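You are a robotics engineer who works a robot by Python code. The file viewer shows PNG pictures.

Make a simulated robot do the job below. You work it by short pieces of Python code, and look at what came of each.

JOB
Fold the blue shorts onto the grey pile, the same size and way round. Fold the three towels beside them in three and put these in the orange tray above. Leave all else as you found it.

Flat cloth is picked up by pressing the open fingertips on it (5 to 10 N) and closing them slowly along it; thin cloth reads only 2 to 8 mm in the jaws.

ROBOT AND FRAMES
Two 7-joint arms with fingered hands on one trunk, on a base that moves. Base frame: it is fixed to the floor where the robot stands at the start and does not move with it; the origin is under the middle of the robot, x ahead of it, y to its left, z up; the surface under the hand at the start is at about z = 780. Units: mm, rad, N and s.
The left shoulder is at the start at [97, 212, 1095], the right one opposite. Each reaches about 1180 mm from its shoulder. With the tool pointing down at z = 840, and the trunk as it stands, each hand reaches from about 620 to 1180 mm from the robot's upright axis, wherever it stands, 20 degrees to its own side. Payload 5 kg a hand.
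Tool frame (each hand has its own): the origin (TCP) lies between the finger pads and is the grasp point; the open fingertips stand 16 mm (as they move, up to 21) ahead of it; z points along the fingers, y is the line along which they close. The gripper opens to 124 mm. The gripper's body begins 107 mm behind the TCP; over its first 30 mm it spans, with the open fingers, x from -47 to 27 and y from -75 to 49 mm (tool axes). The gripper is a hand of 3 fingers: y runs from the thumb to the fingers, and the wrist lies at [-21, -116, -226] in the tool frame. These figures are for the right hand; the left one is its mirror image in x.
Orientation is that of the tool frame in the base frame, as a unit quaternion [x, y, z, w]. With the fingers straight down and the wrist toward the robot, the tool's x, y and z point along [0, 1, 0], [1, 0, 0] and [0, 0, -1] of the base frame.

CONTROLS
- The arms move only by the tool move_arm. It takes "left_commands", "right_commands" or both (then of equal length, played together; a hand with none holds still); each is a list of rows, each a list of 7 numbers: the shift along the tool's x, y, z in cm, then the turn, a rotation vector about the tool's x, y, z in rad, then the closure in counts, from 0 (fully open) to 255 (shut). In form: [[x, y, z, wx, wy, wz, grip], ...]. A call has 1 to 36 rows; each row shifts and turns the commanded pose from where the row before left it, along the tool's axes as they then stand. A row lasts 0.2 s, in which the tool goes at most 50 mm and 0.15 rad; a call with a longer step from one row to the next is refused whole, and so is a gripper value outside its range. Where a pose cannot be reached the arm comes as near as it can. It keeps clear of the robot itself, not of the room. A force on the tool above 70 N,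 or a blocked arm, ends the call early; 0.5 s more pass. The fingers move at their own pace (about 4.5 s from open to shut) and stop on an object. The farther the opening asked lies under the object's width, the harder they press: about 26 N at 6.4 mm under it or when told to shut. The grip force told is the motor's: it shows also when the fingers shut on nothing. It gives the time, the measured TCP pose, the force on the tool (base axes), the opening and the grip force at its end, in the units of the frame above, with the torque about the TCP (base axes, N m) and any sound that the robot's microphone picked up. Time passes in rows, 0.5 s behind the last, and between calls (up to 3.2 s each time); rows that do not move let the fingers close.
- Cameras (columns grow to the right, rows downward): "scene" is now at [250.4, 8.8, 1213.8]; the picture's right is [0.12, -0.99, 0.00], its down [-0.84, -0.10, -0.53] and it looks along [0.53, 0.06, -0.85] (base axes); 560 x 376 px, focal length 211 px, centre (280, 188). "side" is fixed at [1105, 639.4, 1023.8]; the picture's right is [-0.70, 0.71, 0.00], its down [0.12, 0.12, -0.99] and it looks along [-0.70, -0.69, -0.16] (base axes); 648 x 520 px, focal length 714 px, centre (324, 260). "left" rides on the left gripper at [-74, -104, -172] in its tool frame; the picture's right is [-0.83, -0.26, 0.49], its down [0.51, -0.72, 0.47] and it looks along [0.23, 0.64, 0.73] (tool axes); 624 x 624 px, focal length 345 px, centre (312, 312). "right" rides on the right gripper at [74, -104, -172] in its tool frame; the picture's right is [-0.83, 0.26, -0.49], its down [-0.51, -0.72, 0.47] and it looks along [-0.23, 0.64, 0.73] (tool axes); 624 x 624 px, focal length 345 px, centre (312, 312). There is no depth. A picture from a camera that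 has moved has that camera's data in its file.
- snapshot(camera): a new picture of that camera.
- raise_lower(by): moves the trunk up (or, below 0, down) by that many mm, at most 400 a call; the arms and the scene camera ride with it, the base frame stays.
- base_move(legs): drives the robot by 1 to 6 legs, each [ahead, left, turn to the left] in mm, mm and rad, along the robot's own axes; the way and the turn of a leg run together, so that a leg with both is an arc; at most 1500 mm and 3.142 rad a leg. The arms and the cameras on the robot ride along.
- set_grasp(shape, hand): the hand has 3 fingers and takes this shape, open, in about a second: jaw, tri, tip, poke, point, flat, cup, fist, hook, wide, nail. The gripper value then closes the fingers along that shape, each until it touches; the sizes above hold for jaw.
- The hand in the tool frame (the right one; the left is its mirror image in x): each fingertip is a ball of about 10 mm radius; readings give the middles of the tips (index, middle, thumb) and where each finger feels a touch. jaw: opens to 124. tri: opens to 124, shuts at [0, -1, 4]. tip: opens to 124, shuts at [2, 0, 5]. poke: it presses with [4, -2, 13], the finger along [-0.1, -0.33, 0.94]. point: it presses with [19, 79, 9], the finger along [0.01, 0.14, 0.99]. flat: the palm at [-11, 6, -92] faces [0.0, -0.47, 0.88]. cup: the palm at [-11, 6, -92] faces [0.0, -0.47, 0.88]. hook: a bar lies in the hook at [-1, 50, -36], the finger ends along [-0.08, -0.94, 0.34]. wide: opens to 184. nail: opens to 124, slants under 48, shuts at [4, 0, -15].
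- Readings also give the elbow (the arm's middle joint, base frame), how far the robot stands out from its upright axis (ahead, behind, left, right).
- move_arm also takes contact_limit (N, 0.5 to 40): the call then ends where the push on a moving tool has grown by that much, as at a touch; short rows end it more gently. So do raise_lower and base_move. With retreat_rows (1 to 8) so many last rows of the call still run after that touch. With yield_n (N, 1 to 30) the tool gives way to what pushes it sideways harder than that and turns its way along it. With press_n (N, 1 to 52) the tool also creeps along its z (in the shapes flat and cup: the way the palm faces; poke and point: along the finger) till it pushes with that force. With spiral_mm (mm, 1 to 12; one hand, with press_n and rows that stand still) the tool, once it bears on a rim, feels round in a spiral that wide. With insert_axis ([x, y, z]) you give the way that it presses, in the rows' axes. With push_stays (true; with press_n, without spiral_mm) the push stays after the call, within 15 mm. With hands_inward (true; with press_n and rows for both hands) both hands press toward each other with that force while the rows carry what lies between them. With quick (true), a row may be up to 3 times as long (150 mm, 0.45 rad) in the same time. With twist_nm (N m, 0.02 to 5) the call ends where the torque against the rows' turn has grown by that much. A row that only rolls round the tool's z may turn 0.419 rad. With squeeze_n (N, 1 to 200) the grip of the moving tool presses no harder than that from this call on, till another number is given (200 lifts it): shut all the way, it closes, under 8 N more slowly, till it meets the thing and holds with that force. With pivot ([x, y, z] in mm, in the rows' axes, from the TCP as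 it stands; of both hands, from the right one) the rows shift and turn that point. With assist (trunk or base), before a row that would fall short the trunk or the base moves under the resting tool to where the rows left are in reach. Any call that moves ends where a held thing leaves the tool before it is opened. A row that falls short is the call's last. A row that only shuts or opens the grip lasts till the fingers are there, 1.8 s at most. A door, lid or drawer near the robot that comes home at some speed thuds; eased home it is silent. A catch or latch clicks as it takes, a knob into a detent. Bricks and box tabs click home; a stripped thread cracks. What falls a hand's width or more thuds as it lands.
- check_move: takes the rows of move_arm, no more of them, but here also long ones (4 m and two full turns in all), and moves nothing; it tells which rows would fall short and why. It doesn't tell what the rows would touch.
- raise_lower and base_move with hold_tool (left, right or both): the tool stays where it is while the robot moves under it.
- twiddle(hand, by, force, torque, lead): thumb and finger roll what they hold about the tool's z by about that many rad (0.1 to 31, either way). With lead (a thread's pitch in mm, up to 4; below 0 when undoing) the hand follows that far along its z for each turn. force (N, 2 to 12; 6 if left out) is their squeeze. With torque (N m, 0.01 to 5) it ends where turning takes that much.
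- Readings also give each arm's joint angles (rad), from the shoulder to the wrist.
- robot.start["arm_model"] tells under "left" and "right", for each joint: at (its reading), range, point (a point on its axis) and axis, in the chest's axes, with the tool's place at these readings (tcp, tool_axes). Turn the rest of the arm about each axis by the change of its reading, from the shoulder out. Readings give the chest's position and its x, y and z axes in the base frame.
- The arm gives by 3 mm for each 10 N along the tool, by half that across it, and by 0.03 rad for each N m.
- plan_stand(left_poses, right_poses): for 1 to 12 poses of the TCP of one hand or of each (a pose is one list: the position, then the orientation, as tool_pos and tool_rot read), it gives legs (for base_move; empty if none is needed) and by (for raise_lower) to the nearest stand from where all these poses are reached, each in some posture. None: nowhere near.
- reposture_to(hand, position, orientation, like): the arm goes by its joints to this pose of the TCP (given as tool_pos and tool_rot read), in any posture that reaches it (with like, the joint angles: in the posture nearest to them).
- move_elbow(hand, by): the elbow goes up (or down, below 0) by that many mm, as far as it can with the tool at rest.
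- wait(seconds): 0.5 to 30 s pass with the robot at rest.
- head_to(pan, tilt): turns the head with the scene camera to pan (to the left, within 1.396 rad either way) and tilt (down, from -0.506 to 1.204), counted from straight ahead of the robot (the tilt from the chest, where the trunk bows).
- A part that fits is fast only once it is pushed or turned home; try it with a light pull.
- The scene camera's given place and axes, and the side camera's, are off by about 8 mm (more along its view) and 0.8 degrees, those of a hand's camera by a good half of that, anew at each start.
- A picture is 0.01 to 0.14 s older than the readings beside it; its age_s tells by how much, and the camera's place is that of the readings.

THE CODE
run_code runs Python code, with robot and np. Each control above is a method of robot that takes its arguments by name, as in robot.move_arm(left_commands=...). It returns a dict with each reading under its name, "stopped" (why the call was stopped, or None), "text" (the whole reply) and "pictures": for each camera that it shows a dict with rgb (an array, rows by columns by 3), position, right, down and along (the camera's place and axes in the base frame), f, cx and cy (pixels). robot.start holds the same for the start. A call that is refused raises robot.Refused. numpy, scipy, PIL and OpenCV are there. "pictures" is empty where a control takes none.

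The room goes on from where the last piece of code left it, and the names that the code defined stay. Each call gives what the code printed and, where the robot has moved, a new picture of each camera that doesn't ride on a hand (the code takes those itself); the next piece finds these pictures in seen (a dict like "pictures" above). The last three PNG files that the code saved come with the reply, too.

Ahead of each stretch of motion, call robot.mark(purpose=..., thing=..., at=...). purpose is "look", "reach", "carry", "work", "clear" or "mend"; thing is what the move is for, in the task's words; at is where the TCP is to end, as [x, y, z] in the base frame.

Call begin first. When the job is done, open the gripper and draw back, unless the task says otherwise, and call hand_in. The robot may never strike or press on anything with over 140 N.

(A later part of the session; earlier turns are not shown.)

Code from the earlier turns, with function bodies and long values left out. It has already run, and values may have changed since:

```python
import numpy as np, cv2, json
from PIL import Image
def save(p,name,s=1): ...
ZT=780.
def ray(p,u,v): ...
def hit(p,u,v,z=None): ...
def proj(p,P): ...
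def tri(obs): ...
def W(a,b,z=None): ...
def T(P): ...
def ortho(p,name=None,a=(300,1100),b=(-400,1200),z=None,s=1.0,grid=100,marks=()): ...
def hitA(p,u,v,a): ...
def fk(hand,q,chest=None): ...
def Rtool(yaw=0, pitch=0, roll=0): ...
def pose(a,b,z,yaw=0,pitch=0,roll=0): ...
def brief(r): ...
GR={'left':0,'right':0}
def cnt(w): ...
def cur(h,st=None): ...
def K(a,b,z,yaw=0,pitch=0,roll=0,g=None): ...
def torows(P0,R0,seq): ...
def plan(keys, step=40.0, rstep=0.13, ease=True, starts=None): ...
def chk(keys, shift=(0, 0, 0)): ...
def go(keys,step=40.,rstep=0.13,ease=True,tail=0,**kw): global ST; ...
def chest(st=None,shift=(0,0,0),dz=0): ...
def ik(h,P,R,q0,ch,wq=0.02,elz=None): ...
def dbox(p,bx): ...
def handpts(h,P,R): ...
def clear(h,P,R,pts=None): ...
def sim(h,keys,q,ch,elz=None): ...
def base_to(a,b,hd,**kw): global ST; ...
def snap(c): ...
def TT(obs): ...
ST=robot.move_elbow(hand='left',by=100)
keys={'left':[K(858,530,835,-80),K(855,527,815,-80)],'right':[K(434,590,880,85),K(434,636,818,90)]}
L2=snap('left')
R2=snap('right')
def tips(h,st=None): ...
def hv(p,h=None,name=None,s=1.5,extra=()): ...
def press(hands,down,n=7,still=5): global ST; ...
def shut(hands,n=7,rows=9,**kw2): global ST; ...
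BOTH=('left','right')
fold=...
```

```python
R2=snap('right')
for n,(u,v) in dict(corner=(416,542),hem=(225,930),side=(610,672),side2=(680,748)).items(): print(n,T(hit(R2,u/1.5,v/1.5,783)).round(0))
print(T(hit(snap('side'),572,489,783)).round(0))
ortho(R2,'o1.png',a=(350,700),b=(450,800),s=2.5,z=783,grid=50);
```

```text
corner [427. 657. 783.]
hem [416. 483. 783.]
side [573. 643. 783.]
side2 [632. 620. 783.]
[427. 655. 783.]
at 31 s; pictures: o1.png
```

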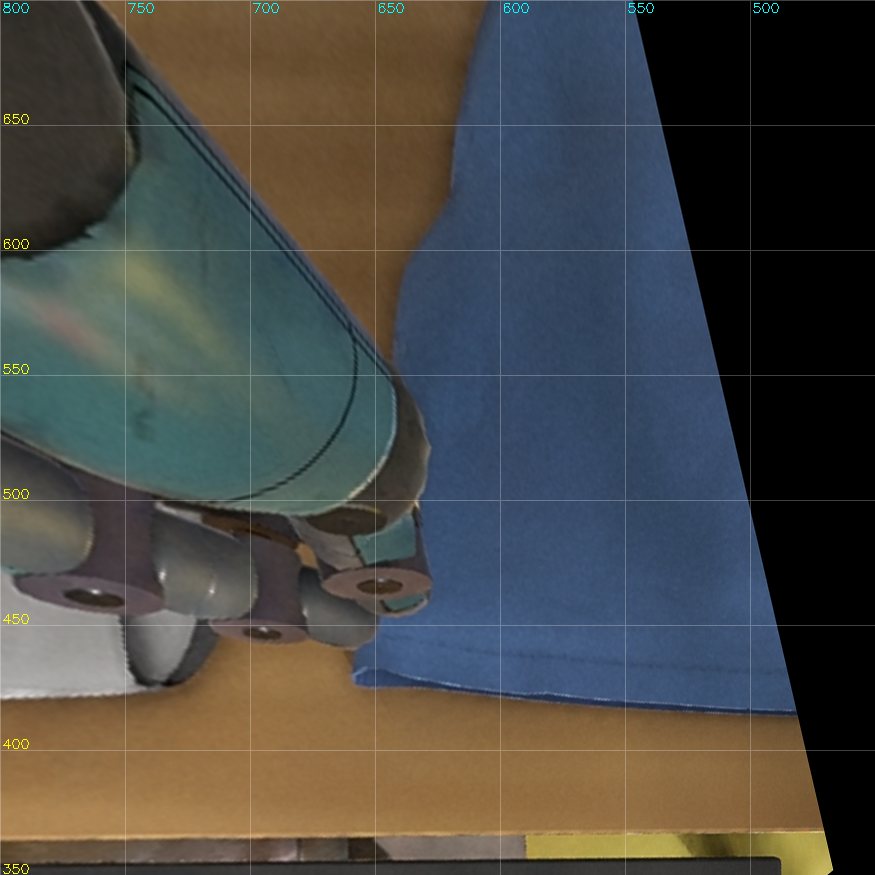

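```python
robot.mark(purpose="mend",thing="blue shorts, hem corner that slipped",at=list(W(450,617,795)))
go({'right':[K(447,616,835,90,g=cnt(42)),K(450,617,812,90,g=cnt(42))]},step=14,tail=2); brief(ST)
press(['right'],12,n=8,still=4); brief(ST)
i1=hv(snap('right'),'right')
shut(['right'],n=8); brief(ST); print(ST['right_fingertips'])
i2=hv(snap('right'),None)
Image.fromarray(np.hstack([i1[350:850,250:750],i2[350:850,250:750]])).resize((1600,800),Image.LANCZOS).save('r.png')
```

```text
stopped None t 32.9
left T [855.9 515.7 836.3] F [-0.6, -0.4, -0.7] w 5.9 ff 26.1 elbow [ 417.  694. 1116.] q [1.552, 0.806, -1.194, 1.0, 2.072, -1.246, -1.436]
right T [449.6 617.1 812. ] F [0.3, -0.1, -0.1] w 41.4 ff 0.1 elbow [ 493.   60. 1019.] q [1.464, -0.159, -1.559, 1.555, 0.948, -1.016, 0.136]
robot [ 27. 158.] 0.2 chest [  76.  160. 1270.] [-454.0, 109.0] [0.8322, -0.3543, -0.4265]
stopped None t 34.7
left T [855.5 515.2 836.4] F [-0.8, -0.2, -0.8] w 5.9 ff 26.0 elbow [ 417.  694. 1115.] q [1.55, 0.806, -1.194, 1.0, 2.072, -1.246, -1.436]
right T [449.8 617.4 794.9] F [-1.0, -0.6, 8.2] w 42.5 ff 0.2 elbow [ 487.   59. 1010.] q [1.442, -0.157, -1.569, 1.534, 0.935, -0.991, 0.119]
robot [ 27. 158.] 0.2 chest [  75.  159. 1270.] [-454.0, 109.0] [0.8324, -0.3542, -0.4262]
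stopped None t 39.0
left T [855.6 515.1 836.6] F [-0.7, -0.2, -0.8] w 5.9 ff 26.1 elbow [ 417.  694. 1115.] q [1.552, 0.806, -1.194, 1.0, 2.072, -1.246, -1.436]
right T [449.8 617.4 794.3] F [-0.7, -2.0, 8.6] w 6.7 ff 25.5 elbow [ 487.   59. 1009.] q [1.442, -0.157, -1.569, 1.532, 0.935, -0.993, 0.119]
robot [ 27. 158.] 0.2 chest [  76.  159. 1270.] [-454.0, 109.0] [0.8324, -0.3541, -0.4262]
[[7.9, 10.8, 4.4], [-15.1, 9.6, 2.2], [-0.5, -7.6, 1.1]]
at 39 s; pictures: scene, side, r.png
```

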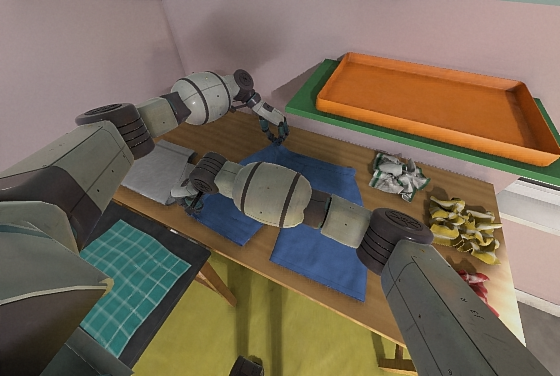

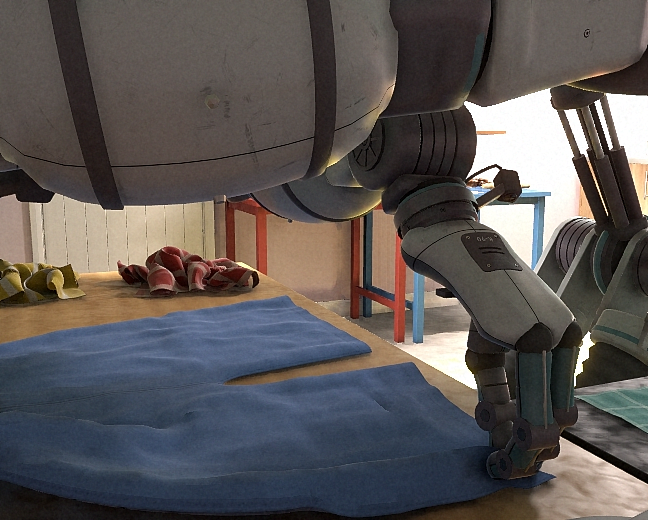

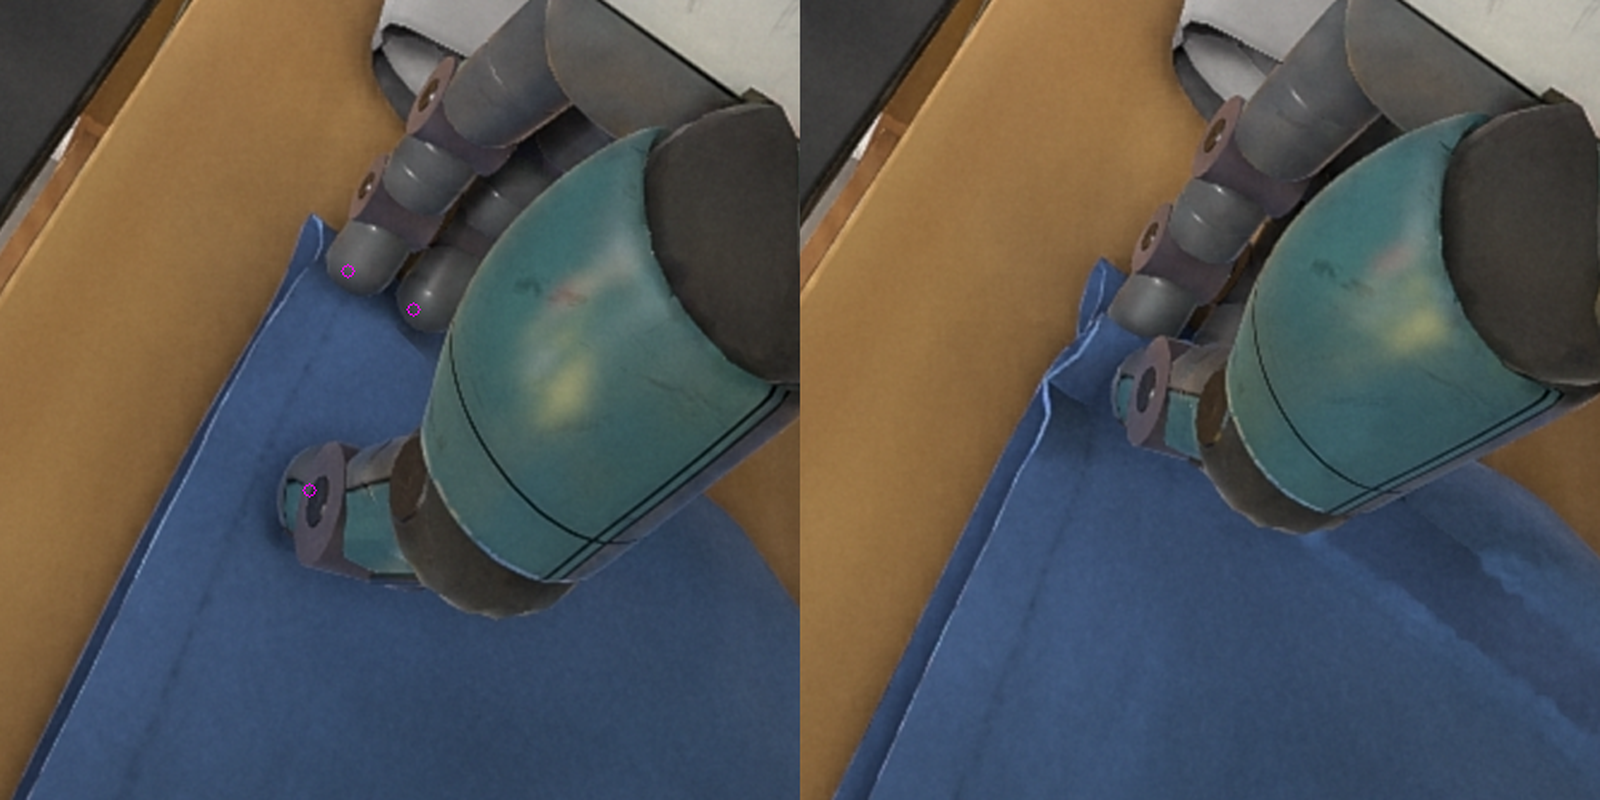

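```python
robot.mark(purpose="work",thing="blue shorts: fold the left half onto the right",at=list(W(856,192,815)))
k1={'left':[K(856,505,848,-80,11),K(856,450,885,-82,20),K(856,350,893,-85,30)],
    'right':[K(450,603,850,90),K(446,505,945,90,5),K(442,345,970,90,12)]}
go(k1,step=28); brief(ST)
hv(snap('left'),None,'l.png'); hv(snap('right'),None,'r.png');
```

```text
stopped None t 42.6
left T [856.1 350.5 892.5] F [-0.2, -0.3, -1.1] w 5.5 ff 26.1 elbow [ 427.  659. 1072.] q [1.449, 0.707, -1.028, 1.101, 2.293, -1.197, -1.478]
right T [440.8 345.1 966.3] F [0.5, -0.7, -0.7] w 5.2 ff 26.2 elbow [ 486. -245. 1062.] q [1.522, 0.49, -1.351, 2.29, 1.091, -0.984, 0.168]
robot [ 27. 158.] 0.2 chest [  76.  160. 1270.] [-454.0, 109.0] [0.832, -0.3542, -0.427]
at 43 s; pictures: scene, side, l.png, r.png
```

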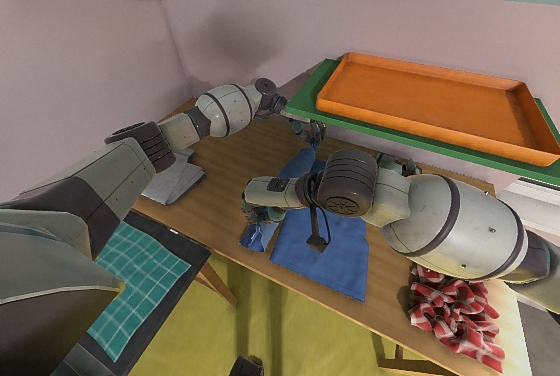

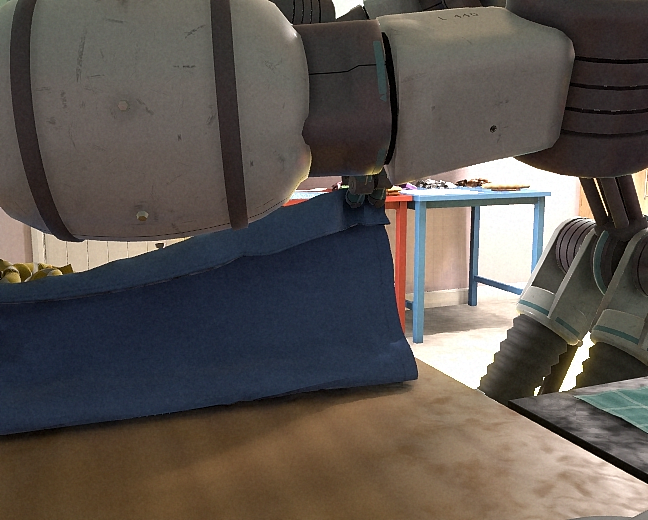

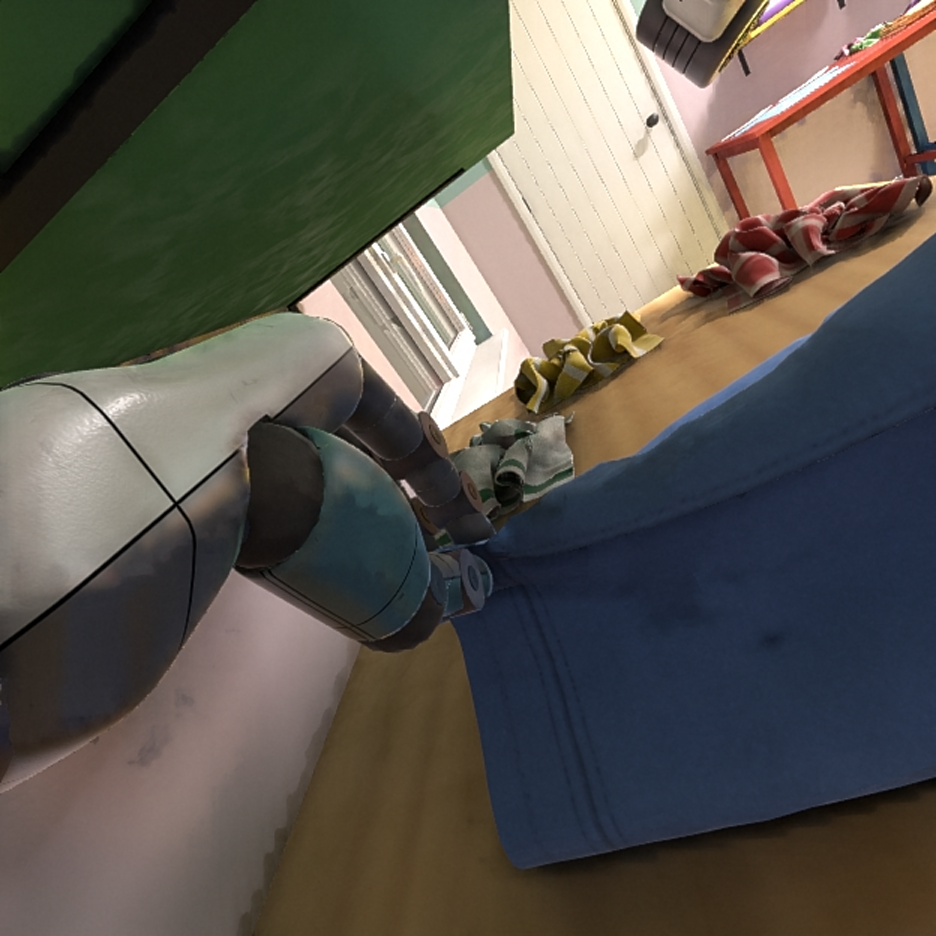

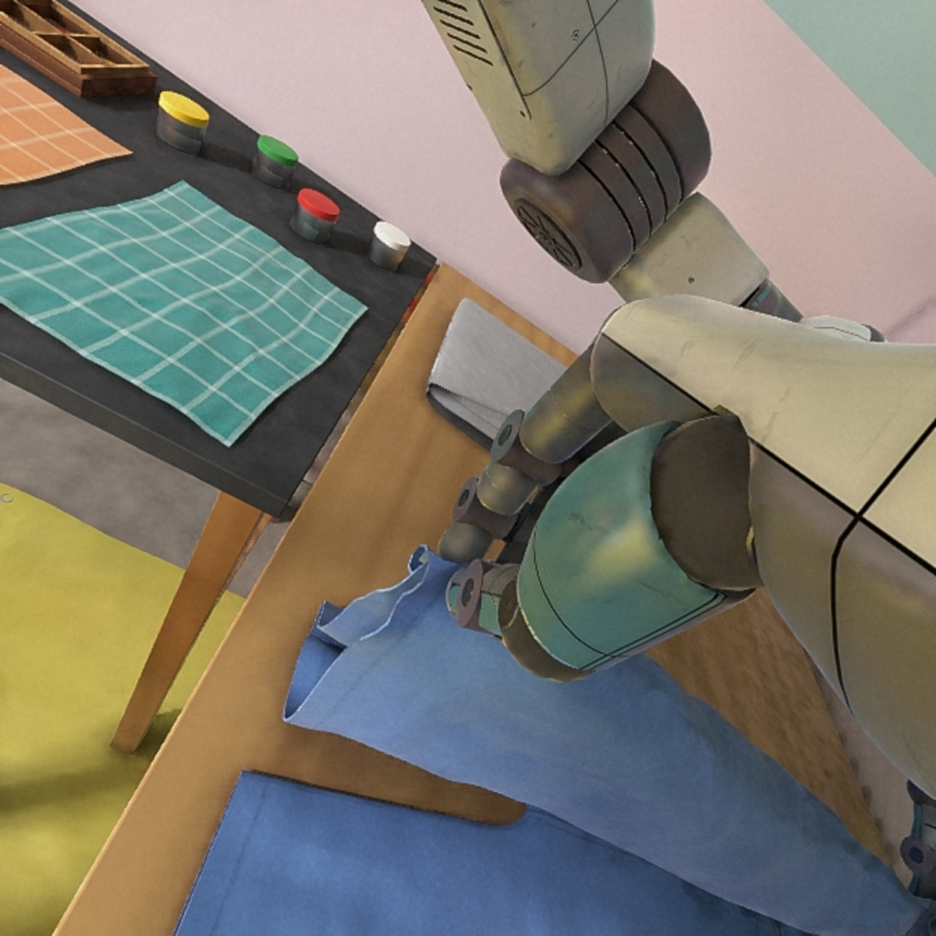

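```python
k2={'left':[K(856,262,850,-88,33),K(854,200,815,-90,30)],
    'right':[K(440,200,910,90,20),K(438,112,815,90,25)]}
sim('left',k2['left'],ST['left_joint angles'],chest())
go(k2,step=26); brief(ST)
hv(snap('left'),None,'l.png'); hv(snap('right'),None,'r.png');
ortho(snap('scene'),'o1.png',a=(350,1000),b=(-100,600),s=1.5,z=788,grid=50);
```

```text
left [856. 262. 850.] err 0.0 0.0 q [ 1.41  0.57 -1.04  1.04  2.3  -1.17 -1.54] elbow [ 449.  606. 1040.] clear shelf,table (60, 92)
left [854. 200. 815.] err 0.0 0.0 q [ 1.42  0.48 -1.09  1.    2.24 -1.12 -1.53] elbow [ 467.  566. 1031.] clear shelf,table (42, 62)
stopped None t 46.8
left T [854.5 200.2 815.4] F [-0.3, 0.5, -0.4] w 5.5 ff 26.1 elbow [ 467.  565. 1033.] q [1.424, 0.48, -1.1, 0.997, 2.241, -1.124, -1.532]
right T [438.4 112.2 814.8] F [0.7, -1.4, -0.8] w 5.2 ff 26.4 elbow [ 261. -466. 1085.] q [1.161, 1.115, -1.365, 2.234, 1.826, -0.483, -1.044]
robot [ 27. 158.] 0.2 chest [  76.  160. 1270.] [-454.0, 109.0] [0.8324, -0.3544, -0.4261]
at 47 s; pictures: scene, side, l.png, r.png, o1.png
```

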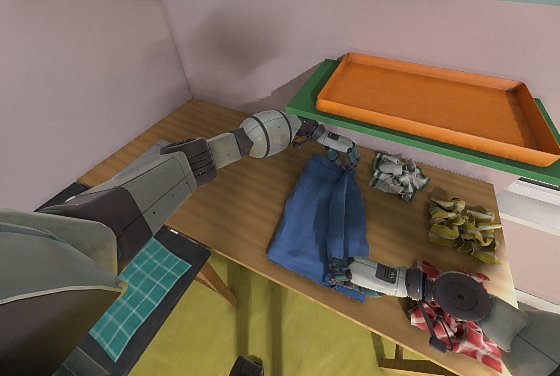

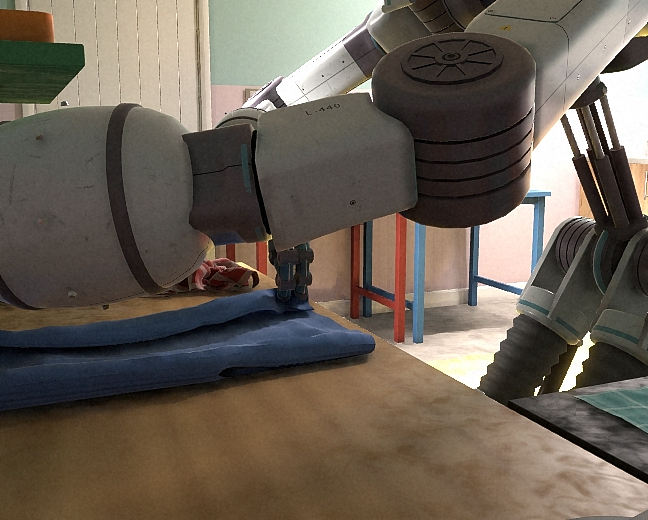

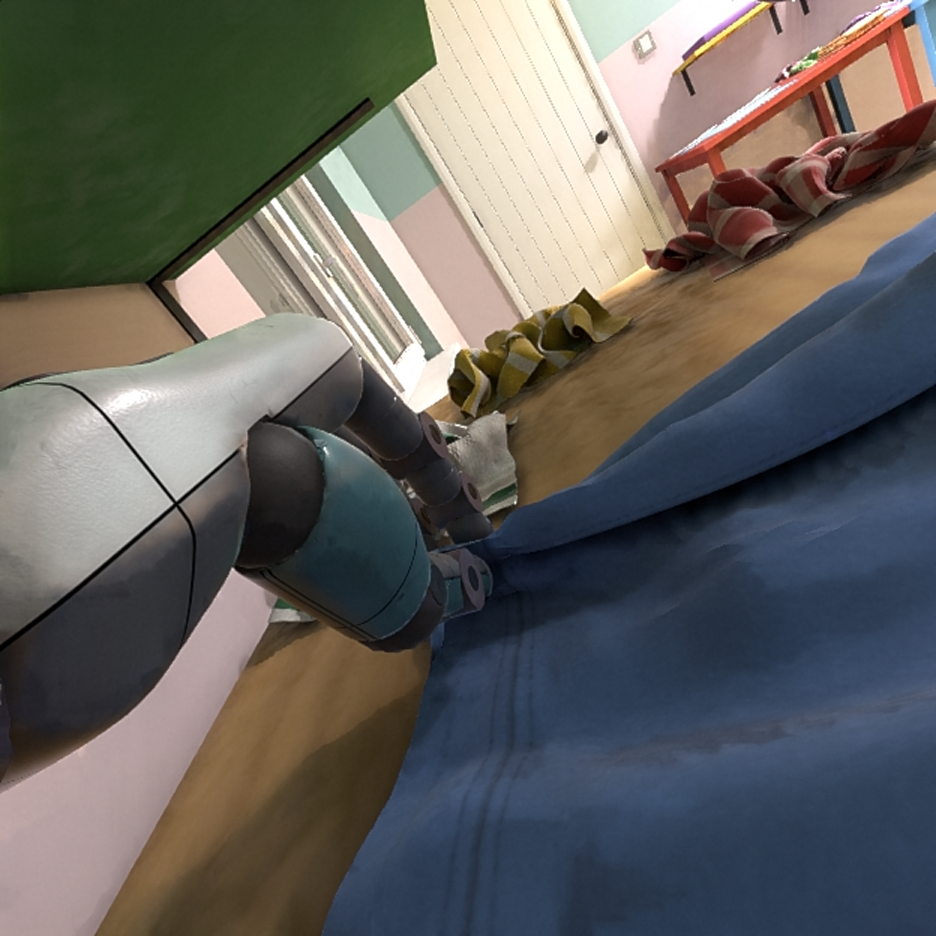

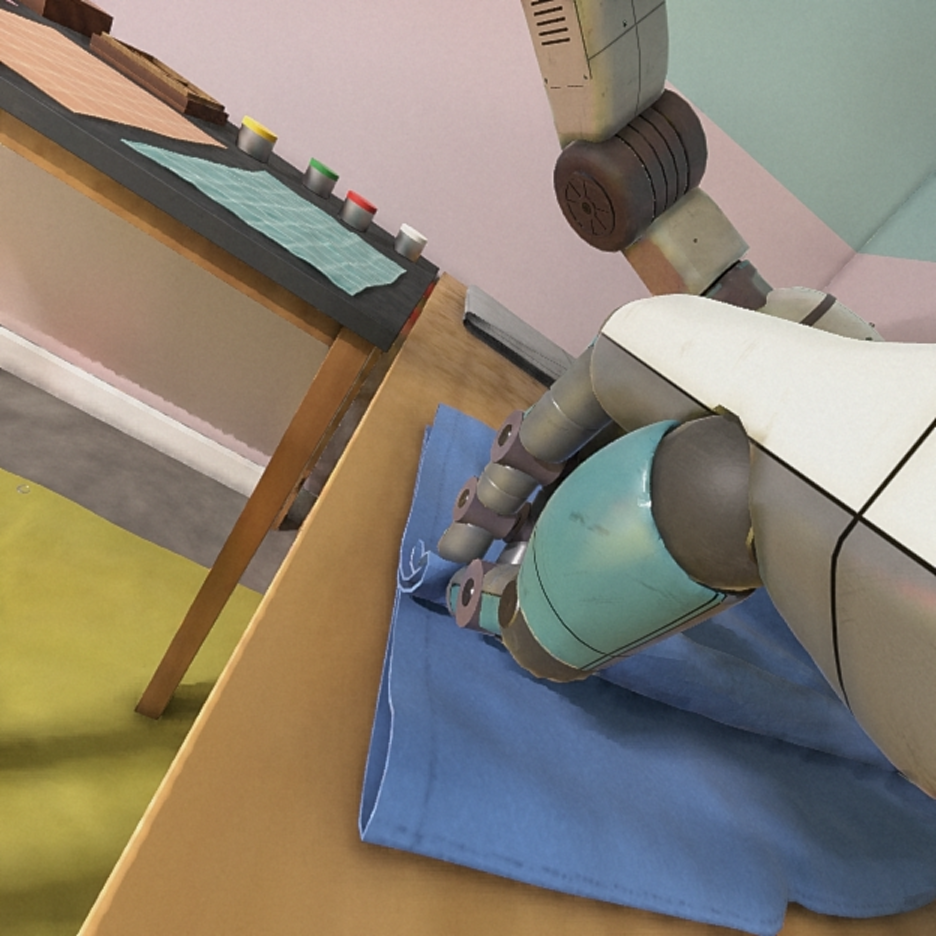

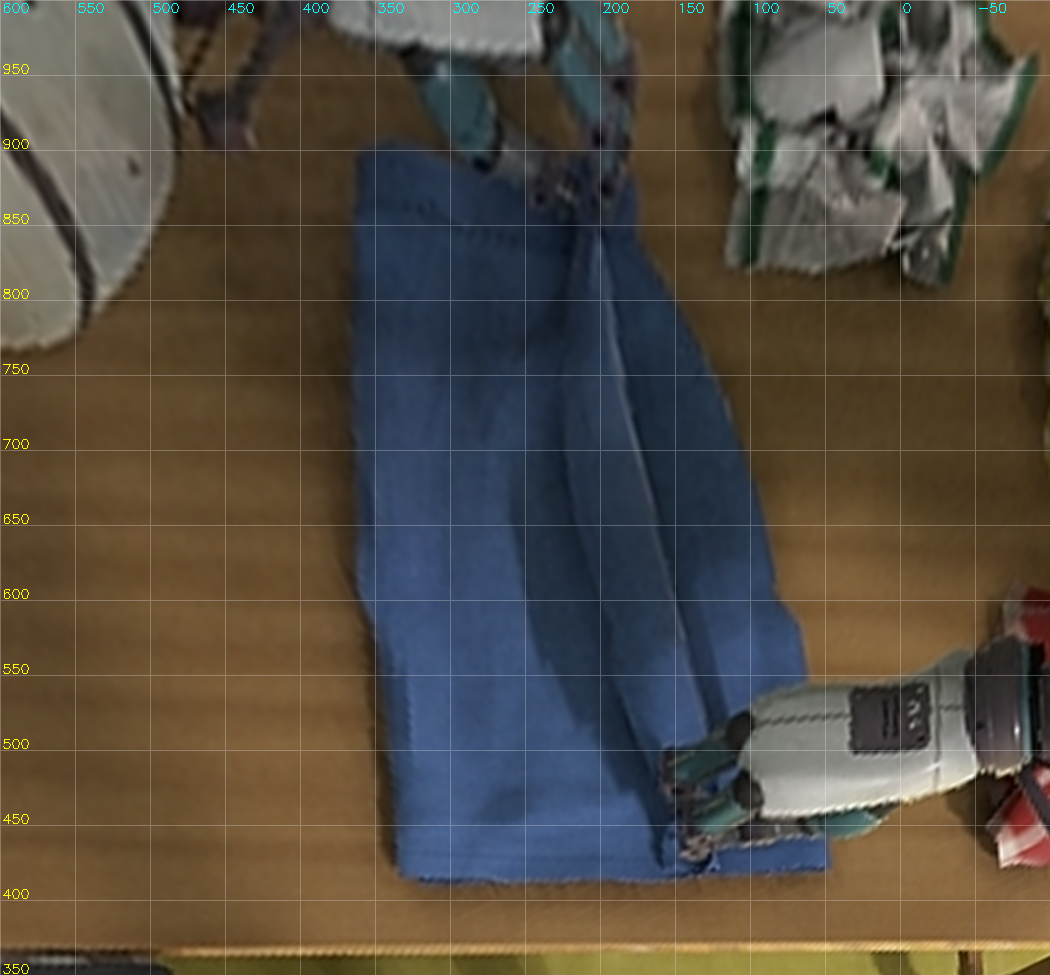

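```python
go({'left':[K(854,194,817,-90,30)],'right':[K(438,100,812,90,20)]},step=10,ease=False)
robot.mark(purpose="clear",thing="blue shorts",at=list(W(854,180,828)))
go({'left':[K(854,190,822,-90,30,g=cnt(25)),K(854,178,828,-90,30,g=cnt(45))],'right':[K(438,96,815,90,15,g=cnt(25)),K(438,80,815,90,10,g=cnt(45))]},step=6,tail=3); brief(ST)
hv(snap('left'),None,'l.png'); hv(snap('right'),None,'r.png');
ortho(snap('scene'),'o1.png',a=(350,1000),b=(-100,600),s=1.5,z=788,grid=50);
```

```text
stopped None t 49.7
left T [854.  178.  827.8] F [0.1, 0.2, -0.3] w 43.7 ff 0.0 elbow [ 472.  561. 1037.] q [1.442, 0.475, -1.122, 1.033, 2.234, -1.086, -1.499]
right T [438.6  80.4 815.5] F [0.1, -0.7, -0.4] w 42.5 ff 0.0 elbow [ 281. -468. 1111.] q [1.312, 1.124, -1.447, 2.304, 1.445, -0.654, -0.607]
robot [ 27. 158.] 0.2 chest [  76.  159. 1270.] [-454.0, 109.0] [0.8324, -0.3544, -0.4261]
at 50 s; pictures: scene, side, l.png, r.png, o1.png
```

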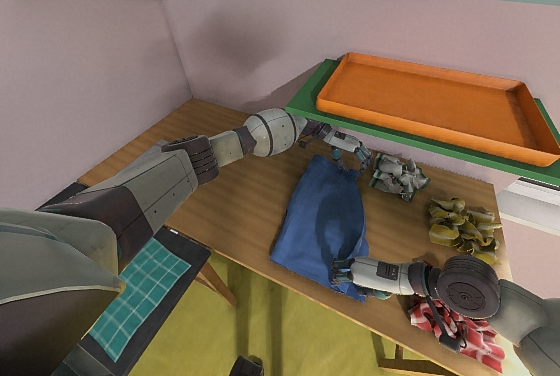

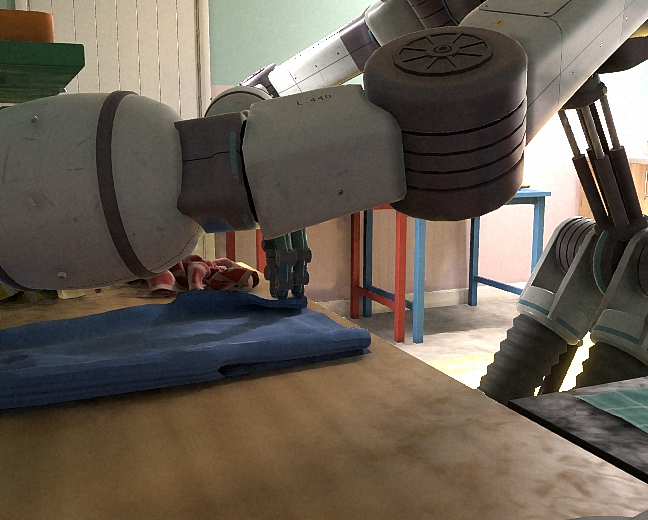

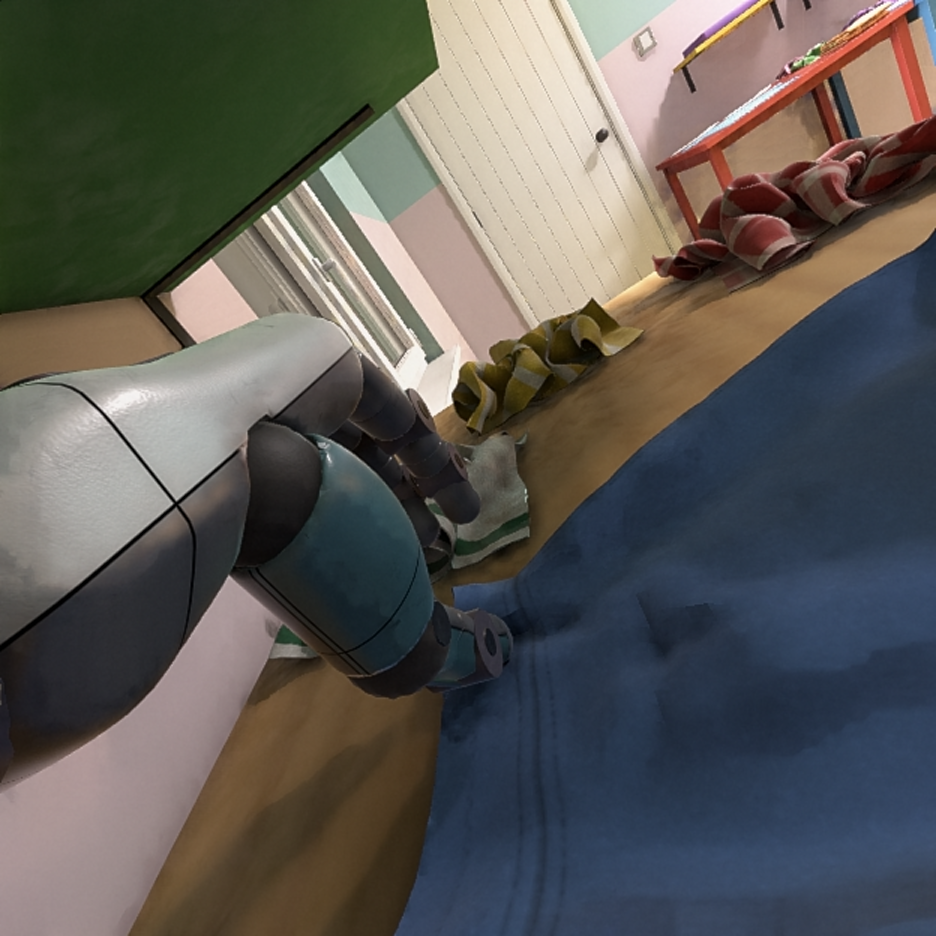

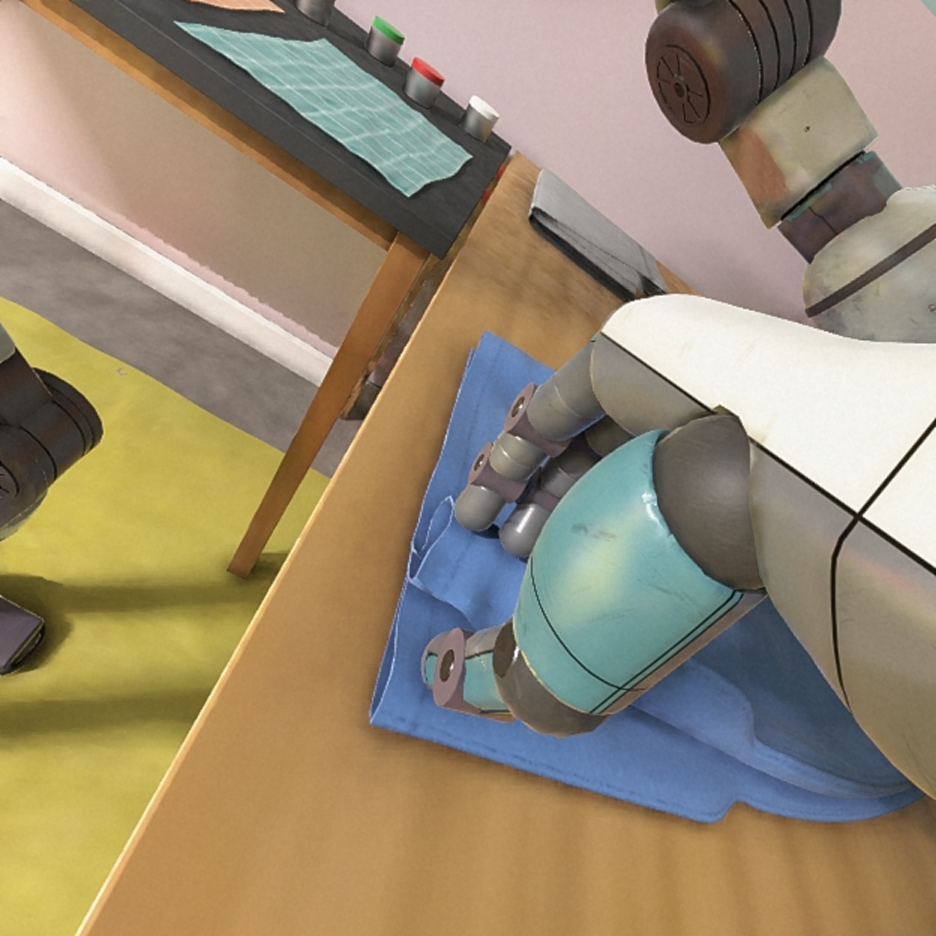

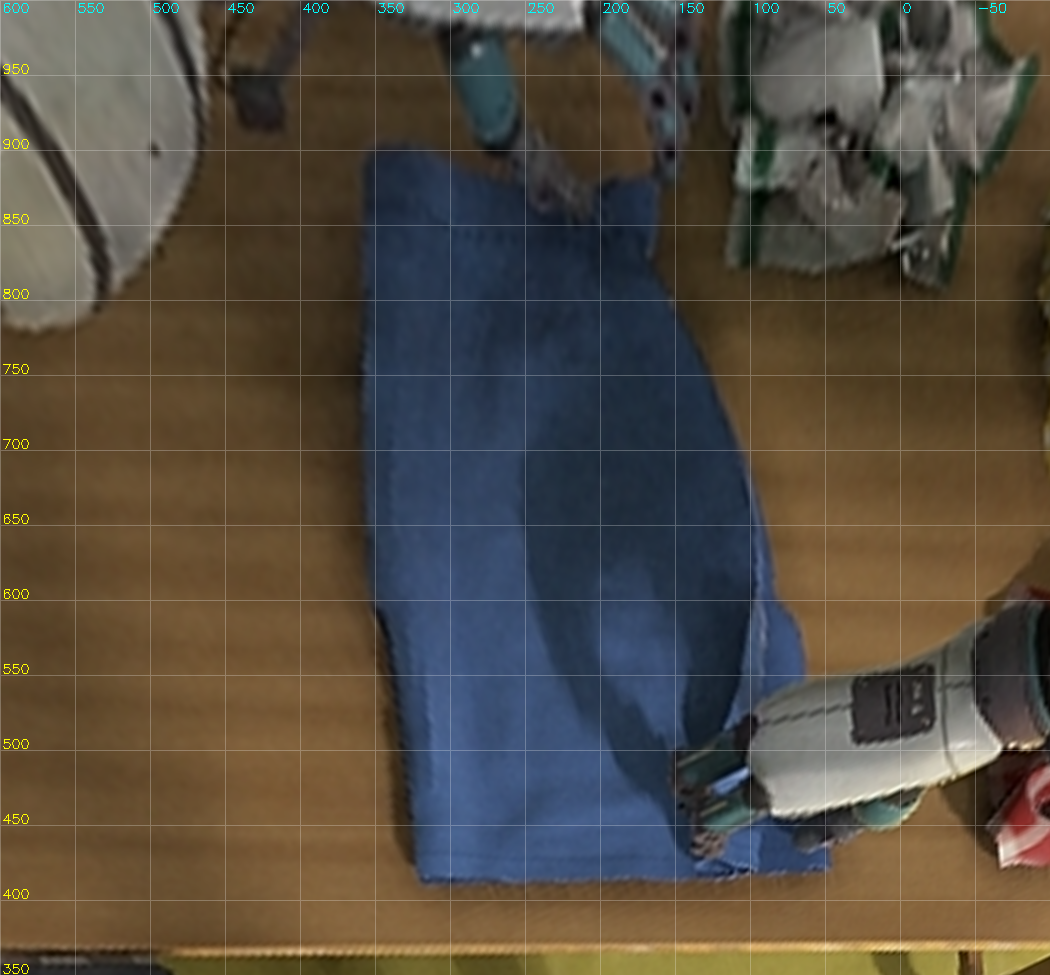

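```python
g60=cnt(62)
k={'left':[K(845,195,850,-88,30),K(760,270,865,-55,25),K(660,315,870,-20,8,g=g60),K(617,322,850,0,0)],
   'right':[K(440,70,850,88,8),K(500,80,880,55,0),K(580,110,870,20,0,g=g60),K(617,122,850,0,0)]}
print(chk(k)); sim('left',k['left'],ST['left_joint angles'],chest())
robot.mark(purpose="reach",thing="blue shorts, crotch line",at=list(W(617,322,850)))
go(k); brief(ST)
hv(snap('left'),'left','l.png'); hv(snap('right'),'right','r.png');
ortho(snap('scene'),'o1.png',a=(350,1000),b=(-100,600),s=1.5,z=788,grid=50);
```

```text
every row is in reach
left fingertips at the last pose, as now bent (base frame): [[721.0, 33.0, 845.0], [731.0, 54.0, 844.0], [664.0, 66.0, 845.0]]
right fingertips at the last pose, as now bent (base frame): [[648.0, -136.0, 845.0], [638.0, -159.0, 845.0], [585.0, -118.0, 846.0]]
left [845. 195. 850.] err 0.0 0.0 q [ 1.44  0.54 -1.12  1.14  2.24 -1.04 -1.43] elbow [ 459.  592. 1044.] clear shelf,table (20, 97)
left [760. 270. 865.] err 0.0 0.0 q [ 1.16  0.9  -0.96  1.82  1.42 -0.54 -0.41] elbow [ 320.  727. 1033.] clear shelf,table (23, 120)
left [660. 315. 870.] err 0.0 0.0 q [ 0.9   0.87 -0.71  2.22  0.54 -1.19  0.65] elbow [260. 723. 982.] clear shelf,table (78, 123)
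left [617. 322. 850.] err 0.0 0.0 q [ 0.86  0.79 -0.71  2.28  0.38 -1.55  0.95] elbow [261. 693. 948.] clear shelf,table (112, 95)
stopped None t 53.8
left T [616.9 322.4 849.8] F [-0.2, -0.3, -0.3] w 60.3 ff 0.1 elbow [ 314.  747. 1062.] q [1.229, 0.969, -1.166, 2.283, 0.48, -1.403, 1.237]
right T [616.6 121.8 850.2] F [0.1, -0.2, 0.0] w 59.6 ff 0.1 elbow [ 397. -324. 1008.] q [1.281, 0.677, -1.239, 2.225, 0.394, -1.628, 1.312]
robot [ 27. 158.] 0.2 chest [  76.  159. 1271.] [-454.0, 109.0] [0.8325, -0.3544, -0.4258]
at 54 s; pictures: scene, side, l.png, r.png, o1.png
```

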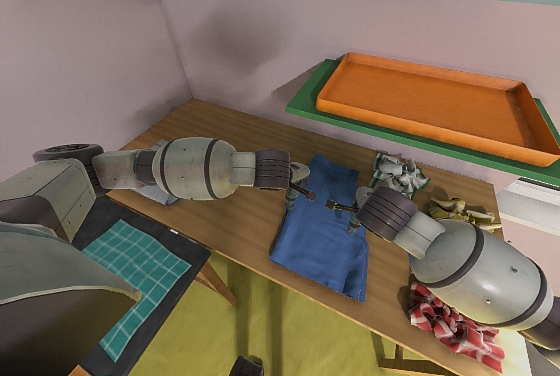

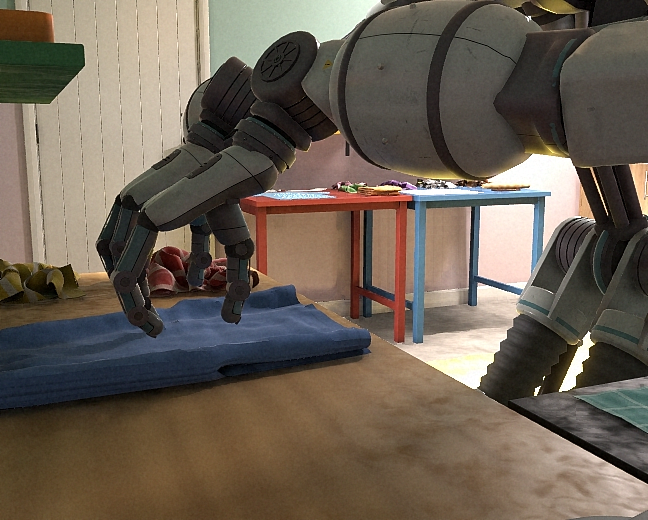

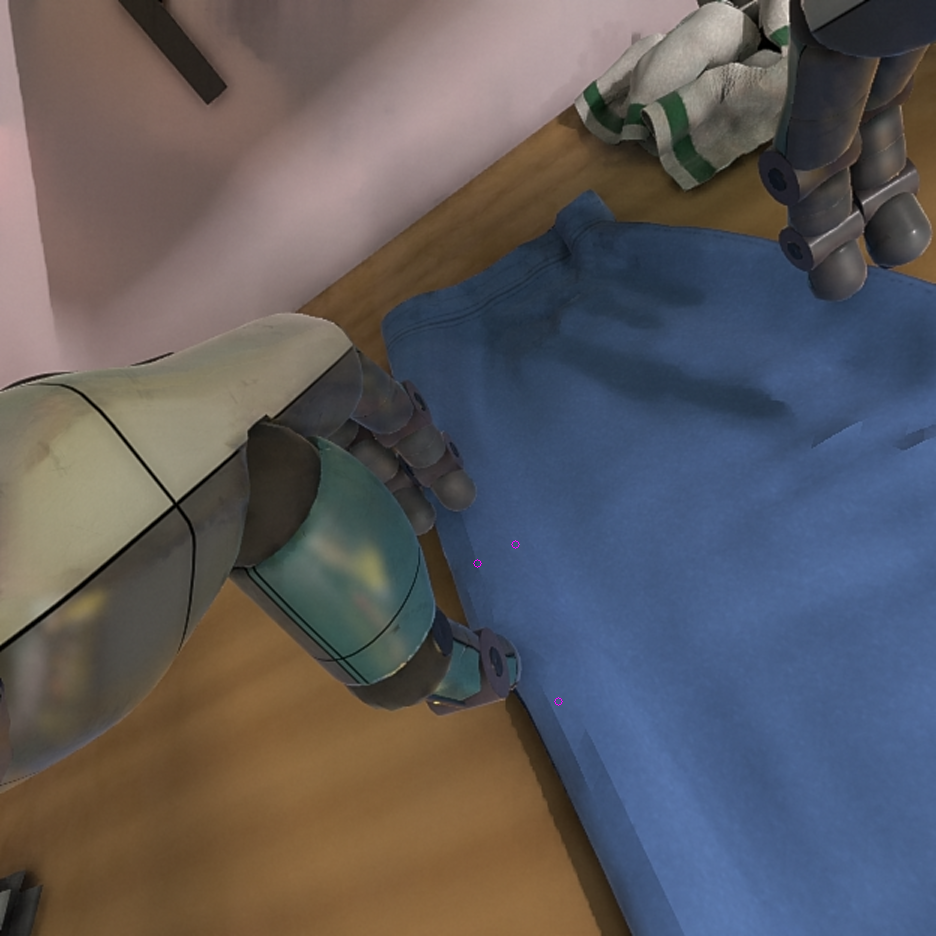

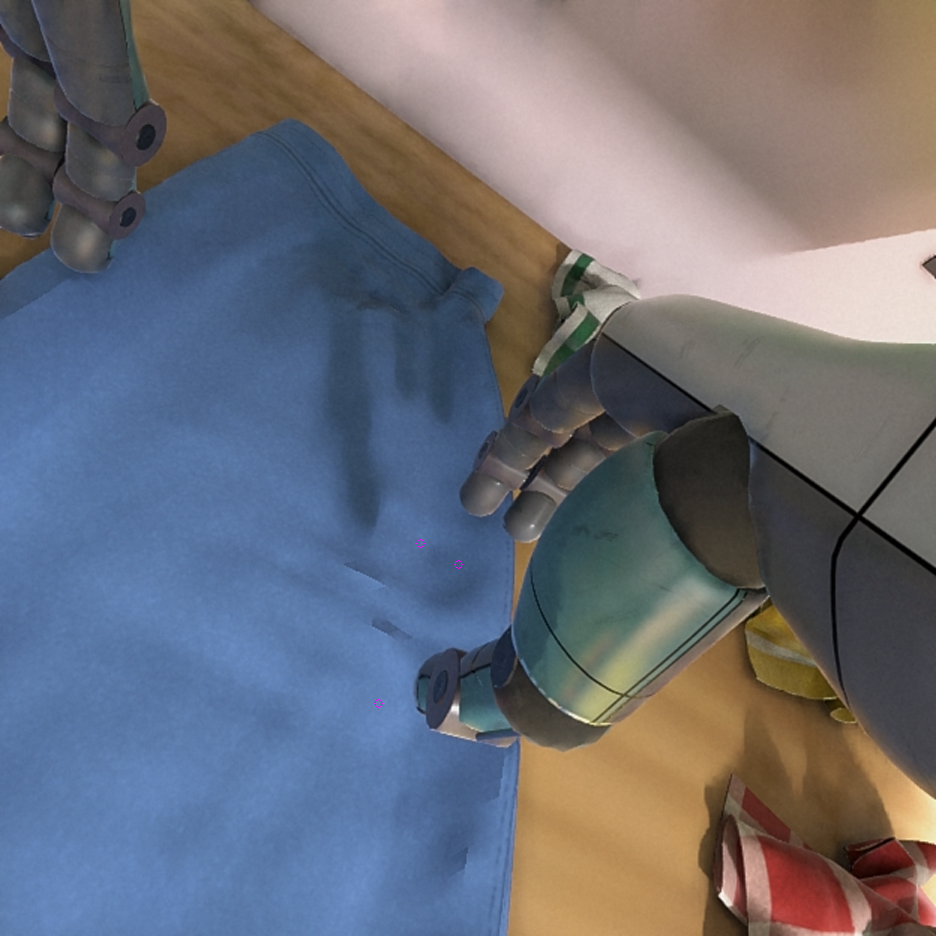

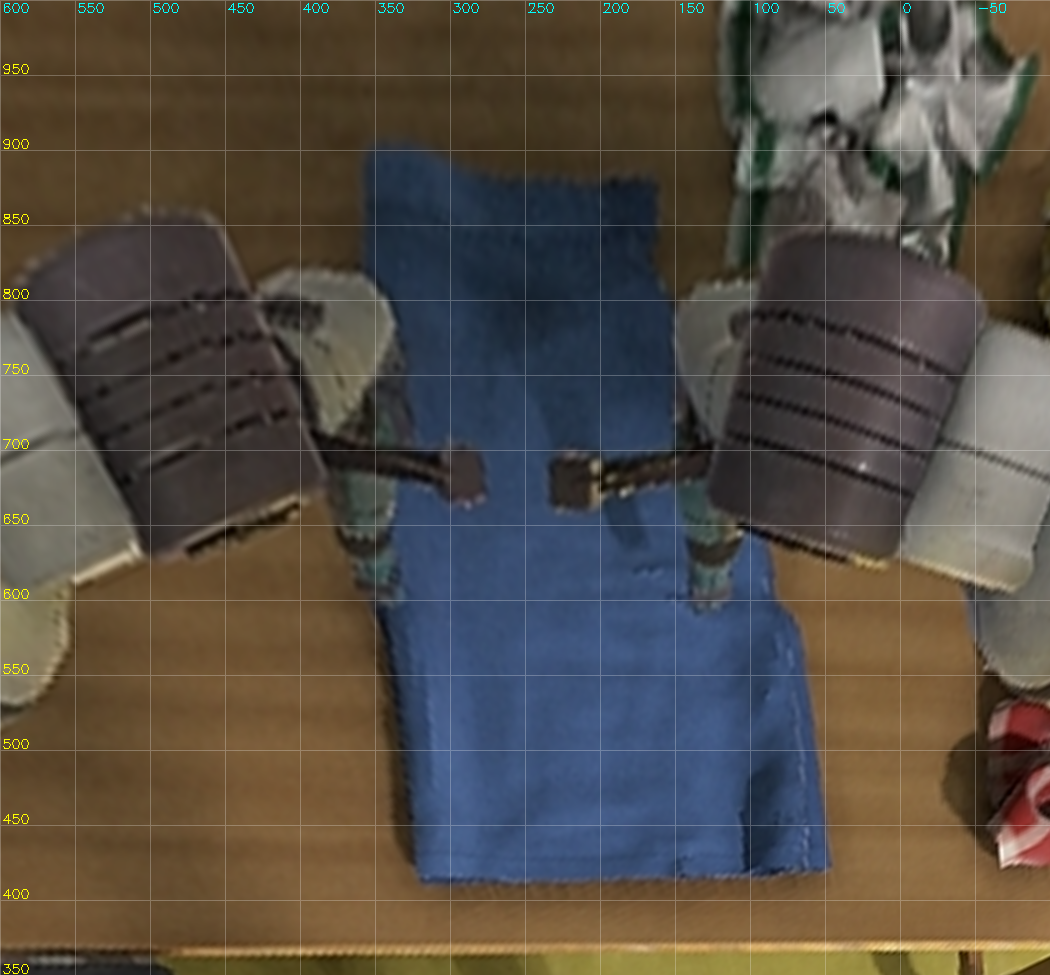

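```python
robot.mark(purpose="reach",thing="blue shorts, crotch line",at=list(W(617,319,798)))
go({'left':[K(617,319,816,0,0)],'right':[K(617,119,816,0,0)]},step=20)
press(BOTH,12,n=9,still=5); brief(ST)
shut(BOTH,n=9,rows=12); brief(ST); print(ST['left_fingertips'],ST['right_fingertips'])
hv(snap('left'),None,'l.png'); hv(snap('right'),None,'r.png');
```

```text
stopped None t 56.9
left T [617.  318.6 798.9] F [0.4, -1.8, 8.6] w 61.0 ff 0.1 elbow [ 306.  737. 1037.] q [1.159, 0.937, -1.196, 2.222, 0.375, -1.353, 1.244]
right T [617.9 118.9 797.4] F [0.6, -0.4, 8.9] w 61.8 ff 0.1 elbow [ 377. -325.  986.] q [1.208, 0.679, -1.267, 2.166, 0.3, -1.543, 1.321]
robot [ 27. 158.] 0.2 chest [  75.  159. 1271.] [-454.0, 109.0] [0.8329, -0.3545, -0.4249]
stopped None t 63.7
left T [617.5 318.6 798.5] F [1.7, -0.4, 9.9] w 8.9 ff 26.4 elbow [ 305.  738. 1036.] q [1.152, 0.937, -1.19, 2.222, 0.368, -1.349, 1.244]
right T [618.1 119.3 797.5] F [-0.4, -0.9, 10.6] w 8.5 ff 26.4 elbow [ 375. -326.  985.] q [1.201, 0.679, -1.262, 2.166, 0.295, -1.541, 1.318]
robot [ 27. 158.] 0.2 chest [  74.  159. 1271.] [-454.0, 109.0] [0.833, -0.3546, -0.4247]
[[-9.0, 14.3, 5.9], [15.1, 14.7, 4.0], [-2.5, -8.9, 2.3]] [[8.1, 12.6, 4.2], [-16.1, 13.0, 4.7], [1.3, -9.0, 0.9]]
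at 64 s; pictures: scene, side, l.png, r.png
```

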